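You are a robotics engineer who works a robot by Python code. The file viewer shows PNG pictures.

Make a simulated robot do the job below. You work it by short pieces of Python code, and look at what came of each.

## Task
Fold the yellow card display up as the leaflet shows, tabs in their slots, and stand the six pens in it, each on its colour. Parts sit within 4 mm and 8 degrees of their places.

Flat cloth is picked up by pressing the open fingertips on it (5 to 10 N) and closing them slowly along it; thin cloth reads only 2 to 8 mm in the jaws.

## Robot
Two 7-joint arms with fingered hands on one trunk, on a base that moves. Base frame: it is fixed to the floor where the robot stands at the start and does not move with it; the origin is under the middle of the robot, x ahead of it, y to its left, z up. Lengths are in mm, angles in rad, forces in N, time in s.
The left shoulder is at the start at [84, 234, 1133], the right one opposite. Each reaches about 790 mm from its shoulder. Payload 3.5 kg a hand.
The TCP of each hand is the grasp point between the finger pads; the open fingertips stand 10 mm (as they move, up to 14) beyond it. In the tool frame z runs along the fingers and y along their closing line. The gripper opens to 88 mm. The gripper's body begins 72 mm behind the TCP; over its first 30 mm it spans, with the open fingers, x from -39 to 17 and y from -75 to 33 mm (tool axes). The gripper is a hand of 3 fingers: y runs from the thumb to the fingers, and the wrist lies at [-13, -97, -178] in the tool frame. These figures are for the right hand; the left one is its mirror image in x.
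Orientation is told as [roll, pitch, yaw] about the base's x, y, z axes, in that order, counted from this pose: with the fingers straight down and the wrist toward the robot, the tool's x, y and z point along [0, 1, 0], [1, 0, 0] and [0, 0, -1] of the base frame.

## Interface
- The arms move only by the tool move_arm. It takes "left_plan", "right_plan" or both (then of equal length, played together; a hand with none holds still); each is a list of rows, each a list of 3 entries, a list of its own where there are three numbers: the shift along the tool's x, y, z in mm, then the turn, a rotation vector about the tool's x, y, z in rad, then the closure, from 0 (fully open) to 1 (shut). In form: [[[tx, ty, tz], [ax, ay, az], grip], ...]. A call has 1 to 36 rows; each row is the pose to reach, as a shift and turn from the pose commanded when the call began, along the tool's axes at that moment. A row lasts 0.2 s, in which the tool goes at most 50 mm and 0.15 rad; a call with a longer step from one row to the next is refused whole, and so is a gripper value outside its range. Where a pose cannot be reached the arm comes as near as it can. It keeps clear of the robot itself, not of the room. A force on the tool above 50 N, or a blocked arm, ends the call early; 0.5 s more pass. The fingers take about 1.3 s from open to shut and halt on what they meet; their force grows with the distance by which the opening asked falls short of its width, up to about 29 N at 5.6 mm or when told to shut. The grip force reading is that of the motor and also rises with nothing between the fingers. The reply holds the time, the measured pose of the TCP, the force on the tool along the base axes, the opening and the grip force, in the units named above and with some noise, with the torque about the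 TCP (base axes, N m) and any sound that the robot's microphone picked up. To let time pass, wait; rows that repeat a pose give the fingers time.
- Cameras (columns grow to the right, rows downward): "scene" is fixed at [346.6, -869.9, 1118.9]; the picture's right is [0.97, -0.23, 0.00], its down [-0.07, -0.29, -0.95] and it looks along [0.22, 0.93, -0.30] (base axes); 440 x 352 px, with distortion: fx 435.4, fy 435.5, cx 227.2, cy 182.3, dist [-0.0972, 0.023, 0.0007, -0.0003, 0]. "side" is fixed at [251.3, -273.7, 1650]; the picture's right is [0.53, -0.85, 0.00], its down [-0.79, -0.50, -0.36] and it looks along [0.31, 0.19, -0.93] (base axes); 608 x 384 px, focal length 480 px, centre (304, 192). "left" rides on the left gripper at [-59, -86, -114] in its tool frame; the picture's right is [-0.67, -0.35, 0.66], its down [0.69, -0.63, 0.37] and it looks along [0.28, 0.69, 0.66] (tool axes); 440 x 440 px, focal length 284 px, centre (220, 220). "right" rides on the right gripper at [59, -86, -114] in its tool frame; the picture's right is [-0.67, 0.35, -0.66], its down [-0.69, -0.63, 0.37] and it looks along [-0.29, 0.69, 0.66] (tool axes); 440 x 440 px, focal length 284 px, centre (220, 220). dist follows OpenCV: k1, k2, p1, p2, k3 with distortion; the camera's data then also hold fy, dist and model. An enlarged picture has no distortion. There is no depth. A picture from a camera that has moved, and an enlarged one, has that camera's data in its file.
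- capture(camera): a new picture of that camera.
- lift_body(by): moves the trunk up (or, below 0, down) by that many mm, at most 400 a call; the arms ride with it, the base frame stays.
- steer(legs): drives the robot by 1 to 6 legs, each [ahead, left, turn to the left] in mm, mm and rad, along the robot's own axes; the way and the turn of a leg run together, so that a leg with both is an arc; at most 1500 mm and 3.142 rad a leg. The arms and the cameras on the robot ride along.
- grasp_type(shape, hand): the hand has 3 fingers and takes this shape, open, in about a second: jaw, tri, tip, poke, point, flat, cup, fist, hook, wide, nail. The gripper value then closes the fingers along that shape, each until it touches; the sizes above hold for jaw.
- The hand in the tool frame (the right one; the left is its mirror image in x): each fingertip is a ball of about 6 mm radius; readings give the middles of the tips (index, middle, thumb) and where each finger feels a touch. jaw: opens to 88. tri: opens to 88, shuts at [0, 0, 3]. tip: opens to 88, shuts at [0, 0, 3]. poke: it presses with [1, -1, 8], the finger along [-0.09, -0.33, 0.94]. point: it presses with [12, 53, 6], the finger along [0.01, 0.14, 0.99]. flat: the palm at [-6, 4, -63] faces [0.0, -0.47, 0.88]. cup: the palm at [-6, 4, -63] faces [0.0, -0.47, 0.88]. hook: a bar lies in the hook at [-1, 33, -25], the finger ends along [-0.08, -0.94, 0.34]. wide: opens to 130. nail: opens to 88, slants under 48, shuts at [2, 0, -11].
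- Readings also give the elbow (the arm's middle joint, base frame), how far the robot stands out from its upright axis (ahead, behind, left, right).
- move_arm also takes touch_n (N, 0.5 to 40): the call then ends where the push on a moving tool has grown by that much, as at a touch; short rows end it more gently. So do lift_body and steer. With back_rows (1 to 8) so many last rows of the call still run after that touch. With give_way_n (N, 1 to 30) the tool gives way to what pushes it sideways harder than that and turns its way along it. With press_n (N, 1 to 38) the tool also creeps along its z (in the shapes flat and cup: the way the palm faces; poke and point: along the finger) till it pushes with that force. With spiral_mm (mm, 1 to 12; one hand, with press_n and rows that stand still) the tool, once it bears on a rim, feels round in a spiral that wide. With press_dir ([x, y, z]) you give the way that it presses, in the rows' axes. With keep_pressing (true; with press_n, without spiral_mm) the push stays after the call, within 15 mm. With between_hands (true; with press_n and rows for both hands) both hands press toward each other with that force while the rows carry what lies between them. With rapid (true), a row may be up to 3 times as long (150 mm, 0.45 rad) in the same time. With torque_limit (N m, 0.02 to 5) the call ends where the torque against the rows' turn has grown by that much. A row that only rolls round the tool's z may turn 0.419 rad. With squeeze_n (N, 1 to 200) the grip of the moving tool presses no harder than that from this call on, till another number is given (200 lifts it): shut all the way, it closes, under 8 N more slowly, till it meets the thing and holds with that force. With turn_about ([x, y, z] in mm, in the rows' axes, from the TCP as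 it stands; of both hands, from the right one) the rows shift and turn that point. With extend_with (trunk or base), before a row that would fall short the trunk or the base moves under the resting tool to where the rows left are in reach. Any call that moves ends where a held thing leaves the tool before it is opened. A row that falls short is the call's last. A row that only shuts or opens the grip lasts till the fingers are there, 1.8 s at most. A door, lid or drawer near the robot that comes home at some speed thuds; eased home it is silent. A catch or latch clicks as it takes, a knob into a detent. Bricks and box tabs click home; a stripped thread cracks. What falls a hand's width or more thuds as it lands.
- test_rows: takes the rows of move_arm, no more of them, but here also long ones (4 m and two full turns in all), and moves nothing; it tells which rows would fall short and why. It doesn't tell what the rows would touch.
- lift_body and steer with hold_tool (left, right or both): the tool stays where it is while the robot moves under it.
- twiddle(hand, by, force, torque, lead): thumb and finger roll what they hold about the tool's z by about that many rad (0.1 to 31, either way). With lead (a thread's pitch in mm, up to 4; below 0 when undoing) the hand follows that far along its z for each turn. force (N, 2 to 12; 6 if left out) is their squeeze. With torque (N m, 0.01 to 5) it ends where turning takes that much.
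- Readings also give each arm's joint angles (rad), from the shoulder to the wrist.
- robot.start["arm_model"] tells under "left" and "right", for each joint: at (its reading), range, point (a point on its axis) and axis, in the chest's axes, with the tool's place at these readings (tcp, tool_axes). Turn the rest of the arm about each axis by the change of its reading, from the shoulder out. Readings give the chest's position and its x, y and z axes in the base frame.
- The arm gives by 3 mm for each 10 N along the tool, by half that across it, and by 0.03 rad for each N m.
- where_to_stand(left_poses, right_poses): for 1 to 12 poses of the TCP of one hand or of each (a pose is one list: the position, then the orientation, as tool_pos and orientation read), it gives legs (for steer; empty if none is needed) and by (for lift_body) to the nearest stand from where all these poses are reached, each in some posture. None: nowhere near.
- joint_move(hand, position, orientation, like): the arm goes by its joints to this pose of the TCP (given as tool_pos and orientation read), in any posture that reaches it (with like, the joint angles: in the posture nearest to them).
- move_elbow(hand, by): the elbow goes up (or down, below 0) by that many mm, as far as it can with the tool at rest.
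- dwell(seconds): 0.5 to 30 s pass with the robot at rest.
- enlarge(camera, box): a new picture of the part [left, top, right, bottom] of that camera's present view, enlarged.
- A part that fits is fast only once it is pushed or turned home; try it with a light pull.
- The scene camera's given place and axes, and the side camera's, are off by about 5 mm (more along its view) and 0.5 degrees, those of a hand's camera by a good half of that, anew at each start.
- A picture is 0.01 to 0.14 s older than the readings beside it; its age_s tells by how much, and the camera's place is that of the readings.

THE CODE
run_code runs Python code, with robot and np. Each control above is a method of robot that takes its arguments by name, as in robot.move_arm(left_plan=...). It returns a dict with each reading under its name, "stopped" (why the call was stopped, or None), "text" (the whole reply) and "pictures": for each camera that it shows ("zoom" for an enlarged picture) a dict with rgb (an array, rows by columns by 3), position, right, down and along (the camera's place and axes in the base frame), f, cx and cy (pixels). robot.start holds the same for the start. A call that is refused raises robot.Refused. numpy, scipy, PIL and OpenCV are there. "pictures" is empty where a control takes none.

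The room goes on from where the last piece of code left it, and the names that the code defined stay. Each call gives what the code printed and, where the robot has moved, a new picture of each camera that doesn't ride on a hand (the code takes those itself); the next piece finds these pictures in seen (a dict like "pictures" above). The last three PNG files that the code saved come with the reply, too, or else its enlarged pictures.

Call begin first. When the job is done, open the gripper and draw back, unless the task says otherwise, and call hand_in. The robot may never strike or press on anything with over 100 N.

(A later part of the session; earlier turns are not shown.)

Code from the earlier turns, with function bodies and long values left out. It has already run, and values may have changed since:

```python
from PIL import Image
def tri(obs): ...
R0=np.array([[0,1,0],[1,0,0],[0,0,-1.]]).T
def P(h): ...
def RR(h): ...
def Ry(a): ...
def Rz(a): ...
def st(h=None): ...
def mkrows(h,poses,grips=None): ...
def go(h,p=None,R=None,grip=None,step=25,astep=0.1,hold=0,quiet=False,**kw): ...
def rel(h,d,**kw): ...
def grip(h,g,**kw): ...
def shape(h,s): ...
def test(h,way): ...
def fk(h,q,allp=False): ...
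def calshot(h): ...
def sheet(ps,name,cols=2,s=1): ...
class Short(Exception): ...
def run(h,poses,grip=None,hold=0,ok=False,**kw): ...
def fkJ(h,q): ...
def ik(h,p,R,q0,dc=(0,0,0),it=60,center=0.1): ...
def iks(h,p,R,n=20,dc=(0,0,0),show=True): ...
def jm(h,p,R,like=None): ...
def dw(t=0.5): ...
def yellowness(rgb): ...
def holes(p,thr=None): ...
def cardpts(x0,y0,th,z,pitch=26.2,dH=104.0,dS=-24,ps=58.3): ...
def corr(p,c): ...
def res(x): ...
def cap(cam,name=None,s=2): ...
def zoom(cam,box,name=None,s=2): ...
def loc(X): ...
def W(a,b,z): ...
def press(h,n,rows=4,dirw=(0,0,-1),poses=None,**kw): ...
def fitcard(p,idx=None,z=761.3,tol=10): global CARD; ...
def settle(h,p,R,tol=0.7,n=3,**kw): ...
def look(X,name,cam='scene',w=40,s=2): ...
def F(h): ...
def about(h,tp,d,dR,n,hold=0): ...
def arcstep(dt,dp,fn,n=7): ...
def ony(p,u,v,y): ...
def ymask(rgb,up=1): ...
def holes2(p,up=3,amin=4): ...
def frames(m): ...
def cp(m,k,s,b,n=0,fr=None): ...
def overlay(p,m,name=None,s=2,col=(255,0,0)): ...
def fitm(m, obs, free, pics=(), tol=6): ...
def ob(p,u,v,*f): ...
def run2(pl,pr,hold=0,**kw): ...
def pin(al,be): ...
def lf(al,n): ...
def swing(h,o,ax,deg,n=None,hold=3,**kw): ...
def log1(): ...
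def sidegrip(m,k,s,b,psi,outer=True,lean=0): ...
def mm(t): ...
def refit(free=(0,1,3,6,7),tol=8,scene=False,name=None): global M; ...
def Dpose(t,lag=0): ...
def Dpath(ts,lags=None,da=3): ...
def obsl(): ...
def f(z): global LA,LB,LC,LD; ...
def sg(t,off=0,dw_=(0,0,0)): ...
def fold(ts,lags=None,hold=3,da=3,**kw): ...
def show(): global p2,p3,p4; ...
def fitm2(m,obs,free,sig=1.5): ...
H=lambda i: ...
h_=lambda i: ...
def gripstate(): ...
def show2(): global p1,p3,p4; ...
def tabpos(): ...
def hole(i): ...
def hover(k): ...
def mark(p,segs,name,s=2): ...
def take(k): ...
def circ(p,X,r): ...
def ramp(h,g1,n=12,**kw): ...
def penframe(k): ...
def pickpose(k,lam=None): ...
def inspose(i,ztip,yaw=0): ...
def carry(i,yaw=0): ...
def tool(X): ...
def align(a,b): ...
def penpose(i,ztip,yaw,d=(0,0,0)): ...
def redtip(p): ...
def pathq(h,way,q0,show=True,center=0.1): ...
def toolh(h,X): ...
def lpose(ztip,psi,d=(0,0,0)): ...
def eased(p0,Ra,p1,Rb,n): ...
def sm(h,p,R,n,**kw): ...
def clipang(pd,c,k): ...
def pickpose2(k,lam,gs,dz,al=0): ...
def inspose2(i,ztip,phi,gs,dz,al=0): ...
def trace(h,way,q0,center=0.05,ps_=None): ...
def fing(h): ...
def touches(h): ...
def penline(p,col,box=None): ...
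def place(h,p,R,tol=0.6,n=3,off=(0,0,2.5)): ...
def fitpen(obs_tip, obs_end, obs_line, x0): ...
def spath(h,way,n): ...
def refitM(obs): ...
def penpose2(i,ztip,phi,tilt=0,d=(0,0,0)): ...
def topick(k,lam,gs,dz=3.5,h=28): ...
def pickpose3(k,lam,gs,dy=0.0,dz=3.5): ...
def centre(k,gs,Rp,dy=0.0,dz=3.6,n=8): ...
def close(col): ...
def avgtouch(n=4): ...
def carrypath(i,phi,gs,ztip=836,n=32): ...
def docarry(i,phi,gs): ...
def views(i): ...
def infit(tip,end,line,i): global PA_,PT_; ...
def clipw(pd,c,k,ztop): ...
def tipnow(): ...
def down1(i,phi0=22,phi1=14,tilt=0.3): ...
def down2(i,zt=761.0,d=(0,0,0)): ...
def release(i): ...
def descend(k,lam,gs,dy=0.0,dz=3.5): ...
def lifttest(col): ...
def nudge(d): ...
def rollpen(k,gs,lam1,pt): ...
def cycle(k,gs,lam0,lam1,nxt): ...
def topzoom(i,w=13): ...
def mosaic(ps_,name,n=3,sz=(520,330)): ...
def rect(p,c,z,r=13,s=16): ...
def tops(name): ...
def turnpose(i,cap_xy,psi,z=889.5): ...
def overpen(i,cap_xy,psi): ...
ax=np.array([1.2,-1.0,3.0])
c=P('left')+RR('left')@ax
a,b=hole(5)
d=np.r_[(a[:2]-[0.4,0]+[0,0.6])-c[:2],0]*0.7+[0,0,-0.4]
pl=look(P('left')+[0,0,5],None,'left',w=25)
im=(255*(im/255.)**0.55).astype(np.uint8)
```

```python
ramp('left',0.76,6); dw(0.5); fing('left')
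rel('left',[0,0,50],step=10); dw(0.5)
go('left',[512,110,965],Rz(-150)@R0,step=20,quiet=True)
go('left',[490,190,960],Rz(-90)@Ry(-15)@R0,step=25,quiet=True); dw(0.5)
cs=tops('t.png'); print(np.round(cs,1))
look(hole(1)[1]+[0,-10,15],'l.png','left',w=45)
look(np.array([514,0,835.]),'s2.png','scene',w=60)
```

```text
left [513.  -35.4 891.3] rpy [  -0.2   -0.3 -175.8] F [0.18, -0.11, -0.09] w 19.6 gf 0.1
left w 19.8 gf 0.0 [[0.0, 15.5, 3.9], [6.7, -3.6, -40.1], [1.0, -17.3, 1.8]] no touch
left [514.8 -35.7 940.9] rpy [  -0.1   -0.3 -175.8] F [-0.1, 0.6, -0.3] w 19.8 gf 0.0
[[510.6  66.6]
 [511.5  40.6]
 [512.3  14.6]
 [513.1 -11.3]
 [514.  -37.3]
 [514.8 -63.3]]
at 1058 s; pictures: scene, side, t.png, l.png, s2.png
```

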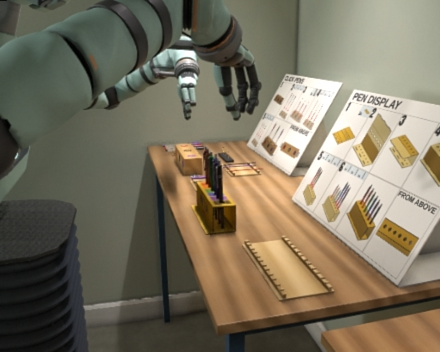

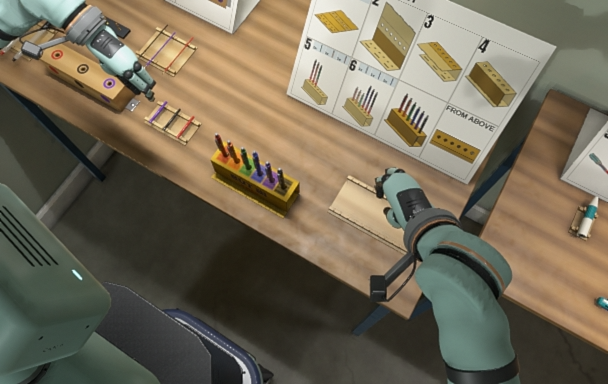

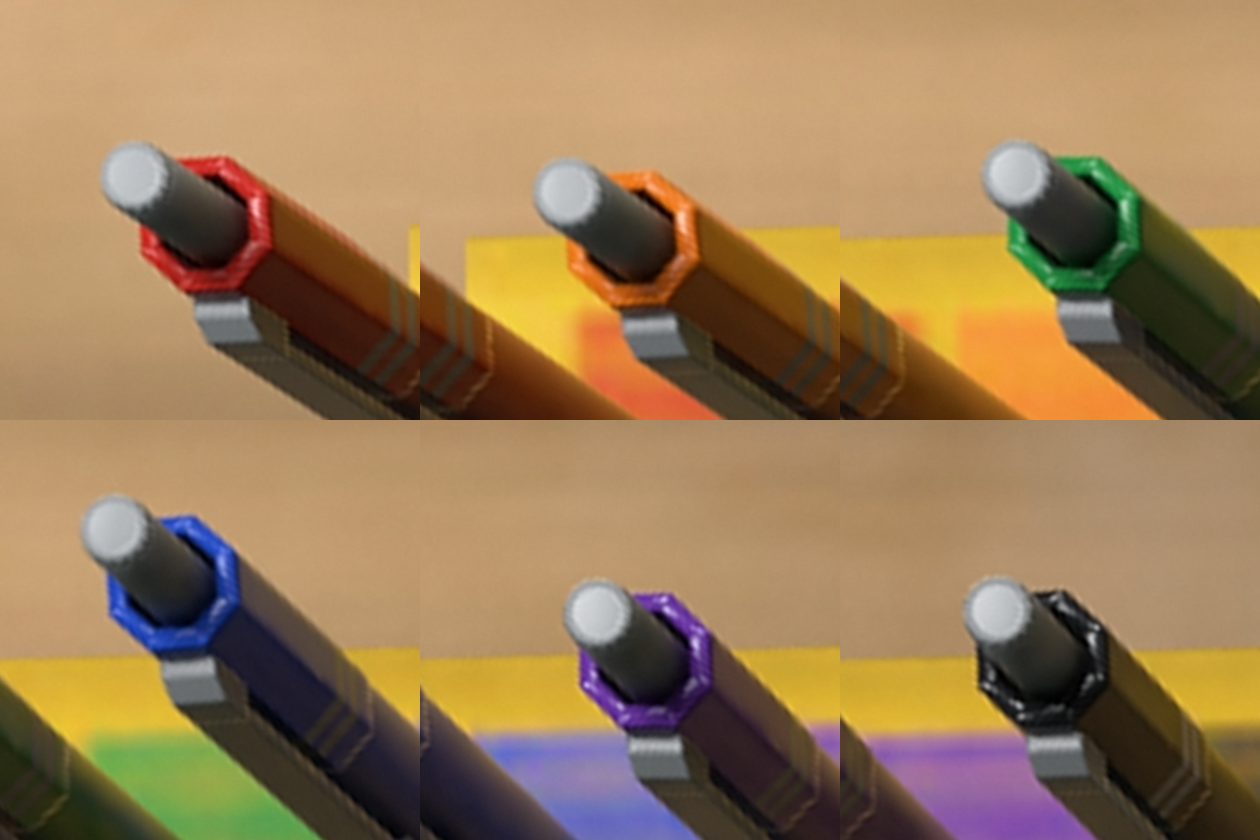

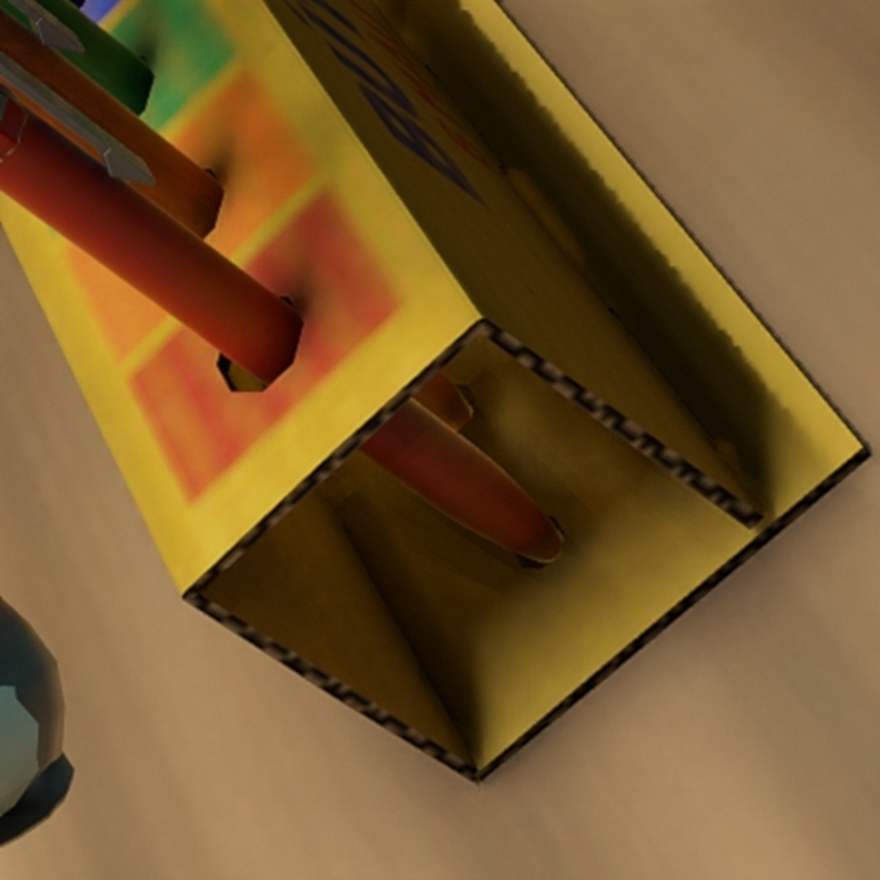

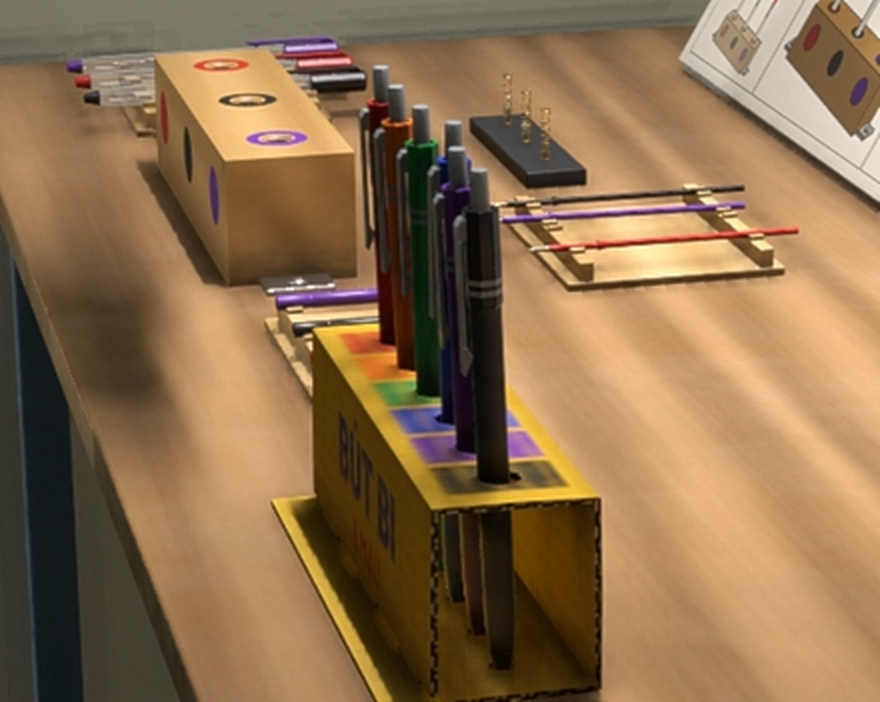

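```python
rel('left',[-10,40,60],step=25)
ramp('left',0.0,8,squeeze_n=200)
rel('right',[-20,-10,20],step=25)
ramp('right',0.0,8,squeeze_n=200)
dw(2.0); st()
s0=robot.start['pictures']
a=cap('side')['rgb']; b=cap('scene')['rgb']
row1=np.hstack([s0['side']['rgb'],a]); 
row2=np.hstack([s0['scene']['rgb'],b]); row2=np.pad(row2,((0,0),(0,row1.shape[1]-row2.shape[1]),(0,0)))
Image.fromarray(np.vstack([row1,row2]).astype(np.uint8)).save('cmp.png')
zoom('side',[285,0,560,190],'leaf.png',2)
look(np.array([510,0,815.]),'d.png','side',w=75)
```

```text
left [ 477.   231.2 1017. ] rpy [ -0.1 -14.9 -89.8] F [0.7, -0.5, 0.2] w 19.8 gf 0.0
left [ 477.1  231.1 1016.9] rpy [  0.  -14.9 -89.8] F [0.05, 0.0, -0.05] w 82.4 gf 0.0
right [ 486.6 -259.  1050.9] rpy [  0.1 -15.   45.1] F [0.0, -0.8, 0.2] w 14.2 gf 0.1
right [ 486.6 -258.8 1050.9] rpy [  0.1 -15.   45.1] F [0.09, 0.02, 0.04] w 80.1 gf 0.1
left [ 477.1  231.1 1016.9] rpy [  0.  -14.9 -89.8] F [0.03, -0.07, 0.04] w 81.7 gf 0.2
right [ 486.6 -258.8 1050.9] rpy [  0.1 -15.   45.1] F [-0.16, -0.05, -0.08] w 80.1 gf 0.0
at 1087 s; pictures: scene, side, cmp.png, leaf.png, d.png
```

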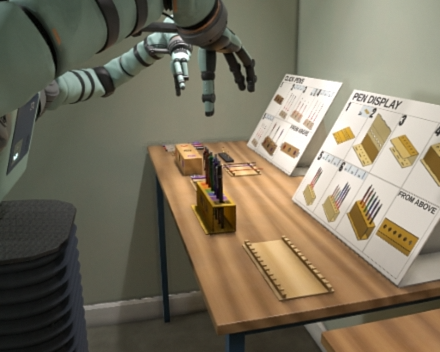

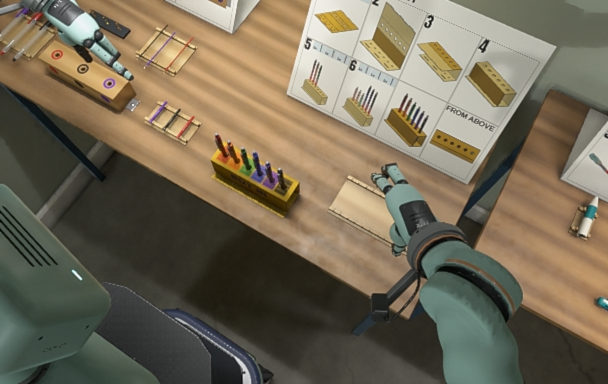

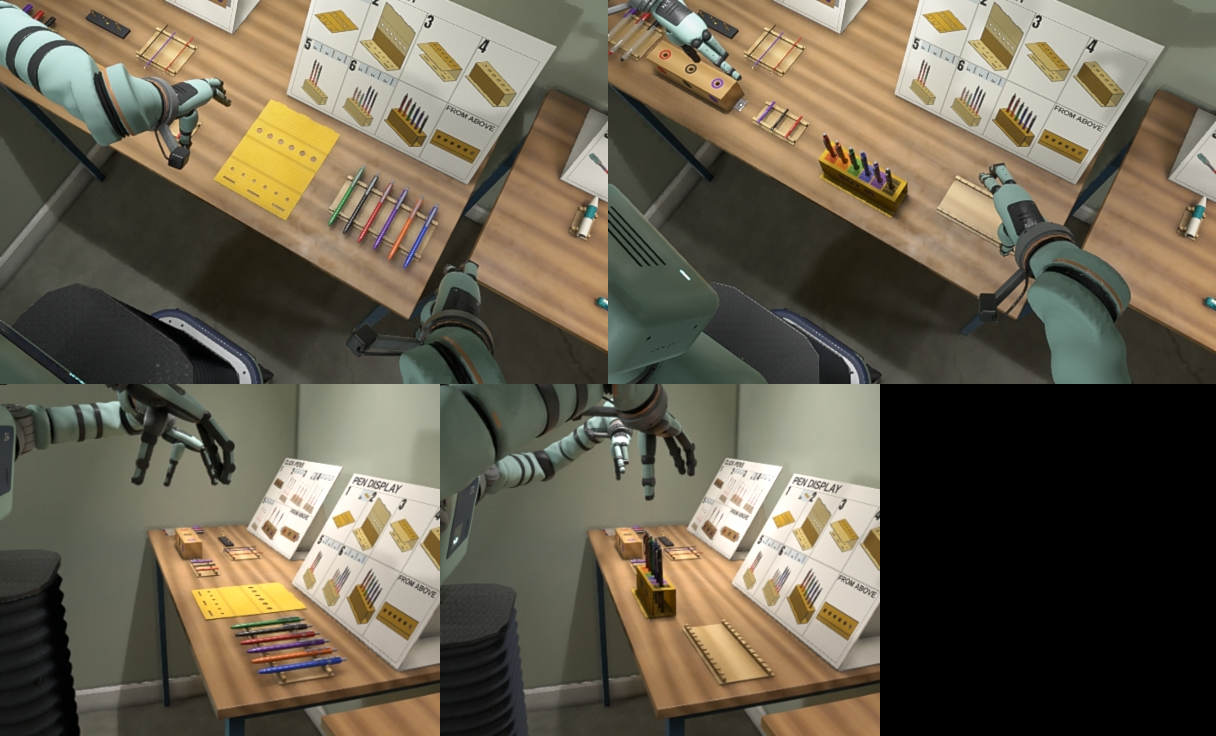

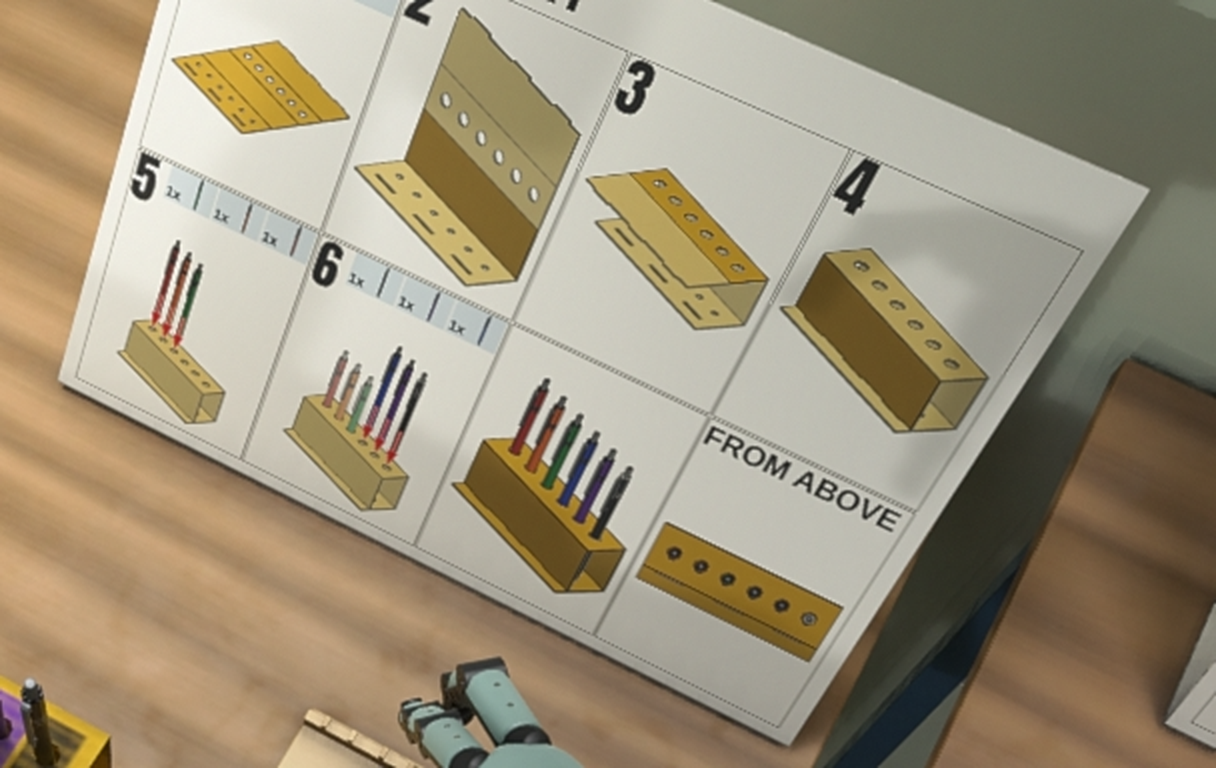

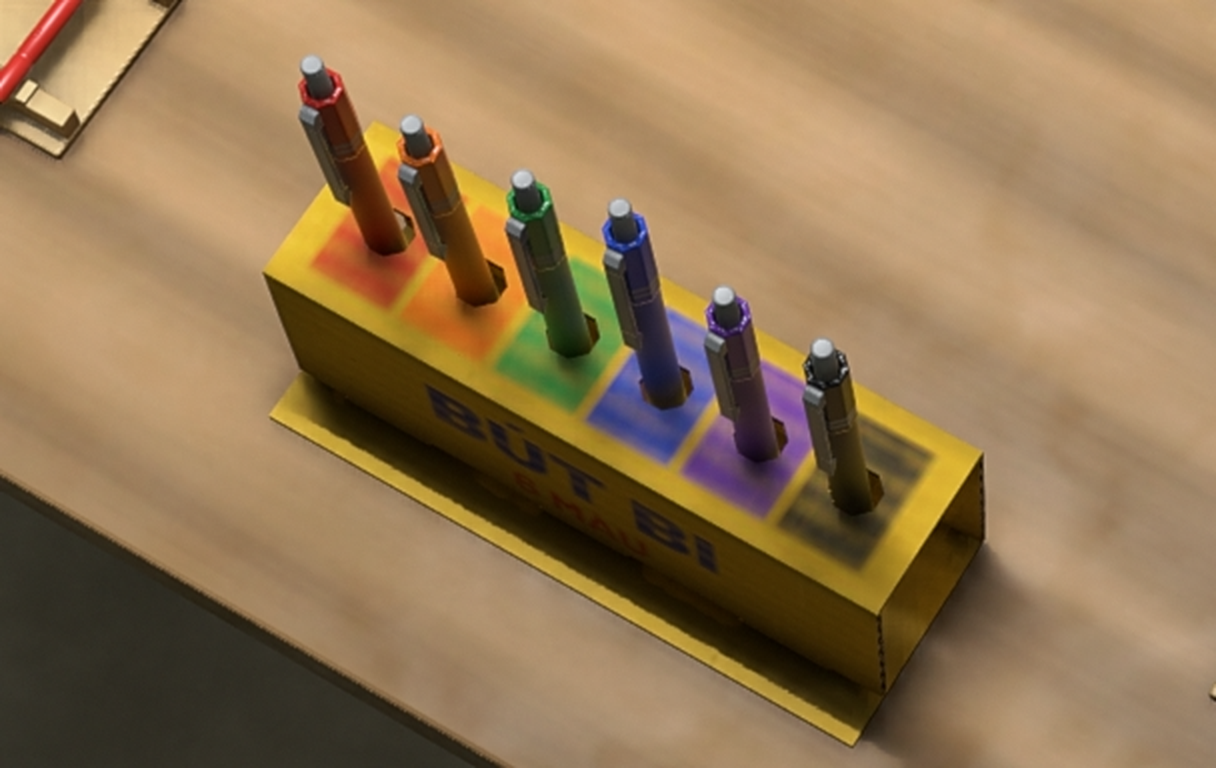

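```python
pA=look(np.array([510,0,815.]),'d.png','side',w=75)
pB=look(np.array([514,0,885.]),'e.png','scene',w=30)
```

```text
at 1091 s; pictures: d.png, e.png
```

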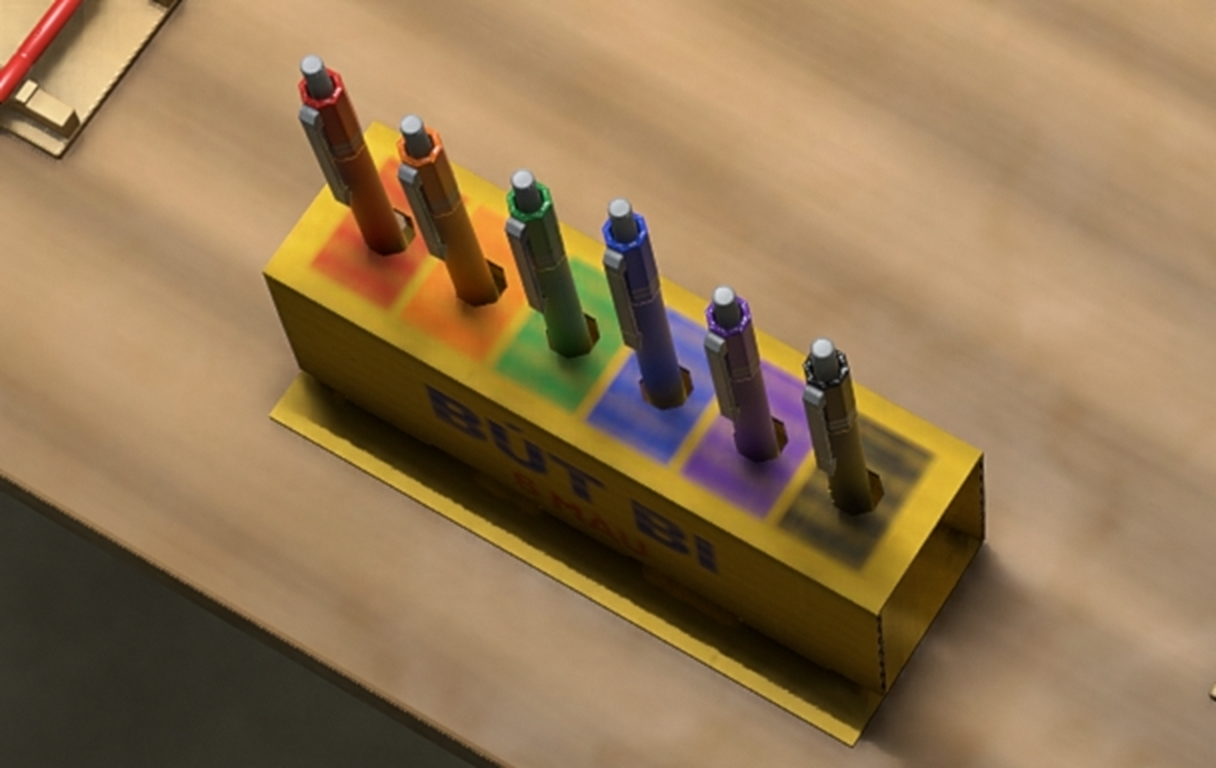

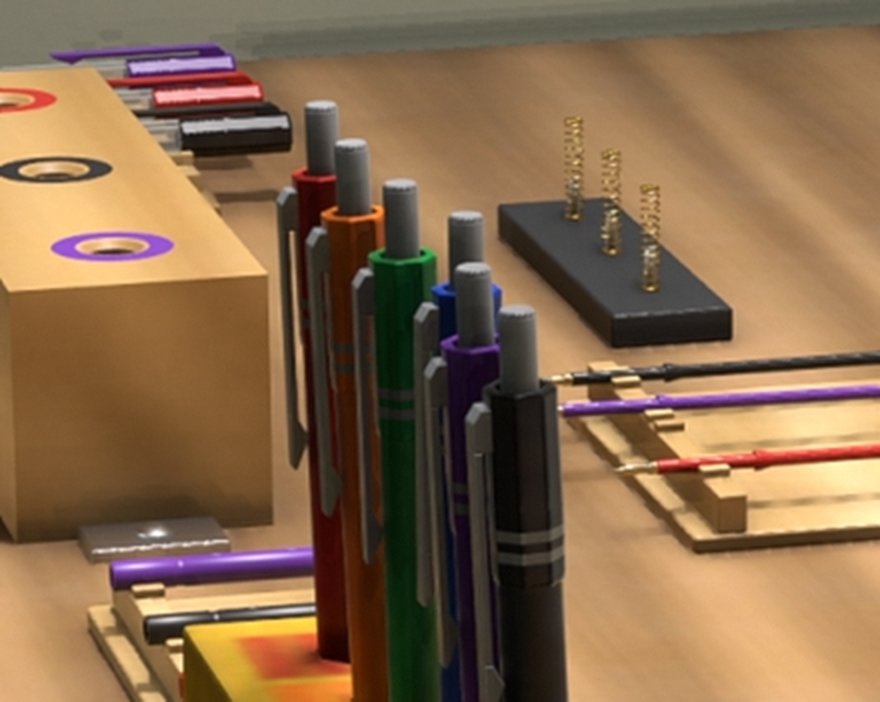

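```python
A=[(312,65),(412,125),(523,179),(620,208),(724,295),(822,348)]
B=[(321,105),(351,144),(400,184),(465,216),(473,268),(516,311)]
for i,(qa,qb) in enumerate(zip(A,B),1):
    X,e=tri([(pA,qa[0]/2,qa[1]/2),(pB,qb[0]/2,qb[1]/2)])
    a,b=hole(i); off=X[:2]-b[:2]
    print(i,X.round(1),e,'top offset',off.round(1),'lean',round(float(np.degrees(np.linalg.norm(off)/147)),1),'mid offset',round(float(np.linalg.norm(off)/2),1))
```

```text
1 [509.6  67.1 906.4] [0.0, 0.0] top offset [-4.5  1.5] lean 1.8 mid offset 2.4
2 [509.3  40.5 906.2] [0.0, 0.0] top offset [-5.6  0.9] lean 2.2 mid offset 2.8
3 [511.4  13.  906.3] [0.0, 0.0] top offset [-4.3 -0.6] lean 1.7 mid offset 2.2
4 [516.7  -8.3 906.3] [0.1, 0.1] top offset [0.2 4. ] lean 1.6 mid offset 2.0
5 [511.7 -38.3 906.3] [0.0, 0.0] top offset [-5.7  0. ] lean 2.2 mid offset 2.8
6 [512.6 -62.4 906.1] [0.0, 0.0] top offset [-5.6  1.9] lean 2.3 mid offset 2.9
at 1091 s; pictures: none, as the robot has not moved
```

Request:
hand_in()

```text
Handed in.
```

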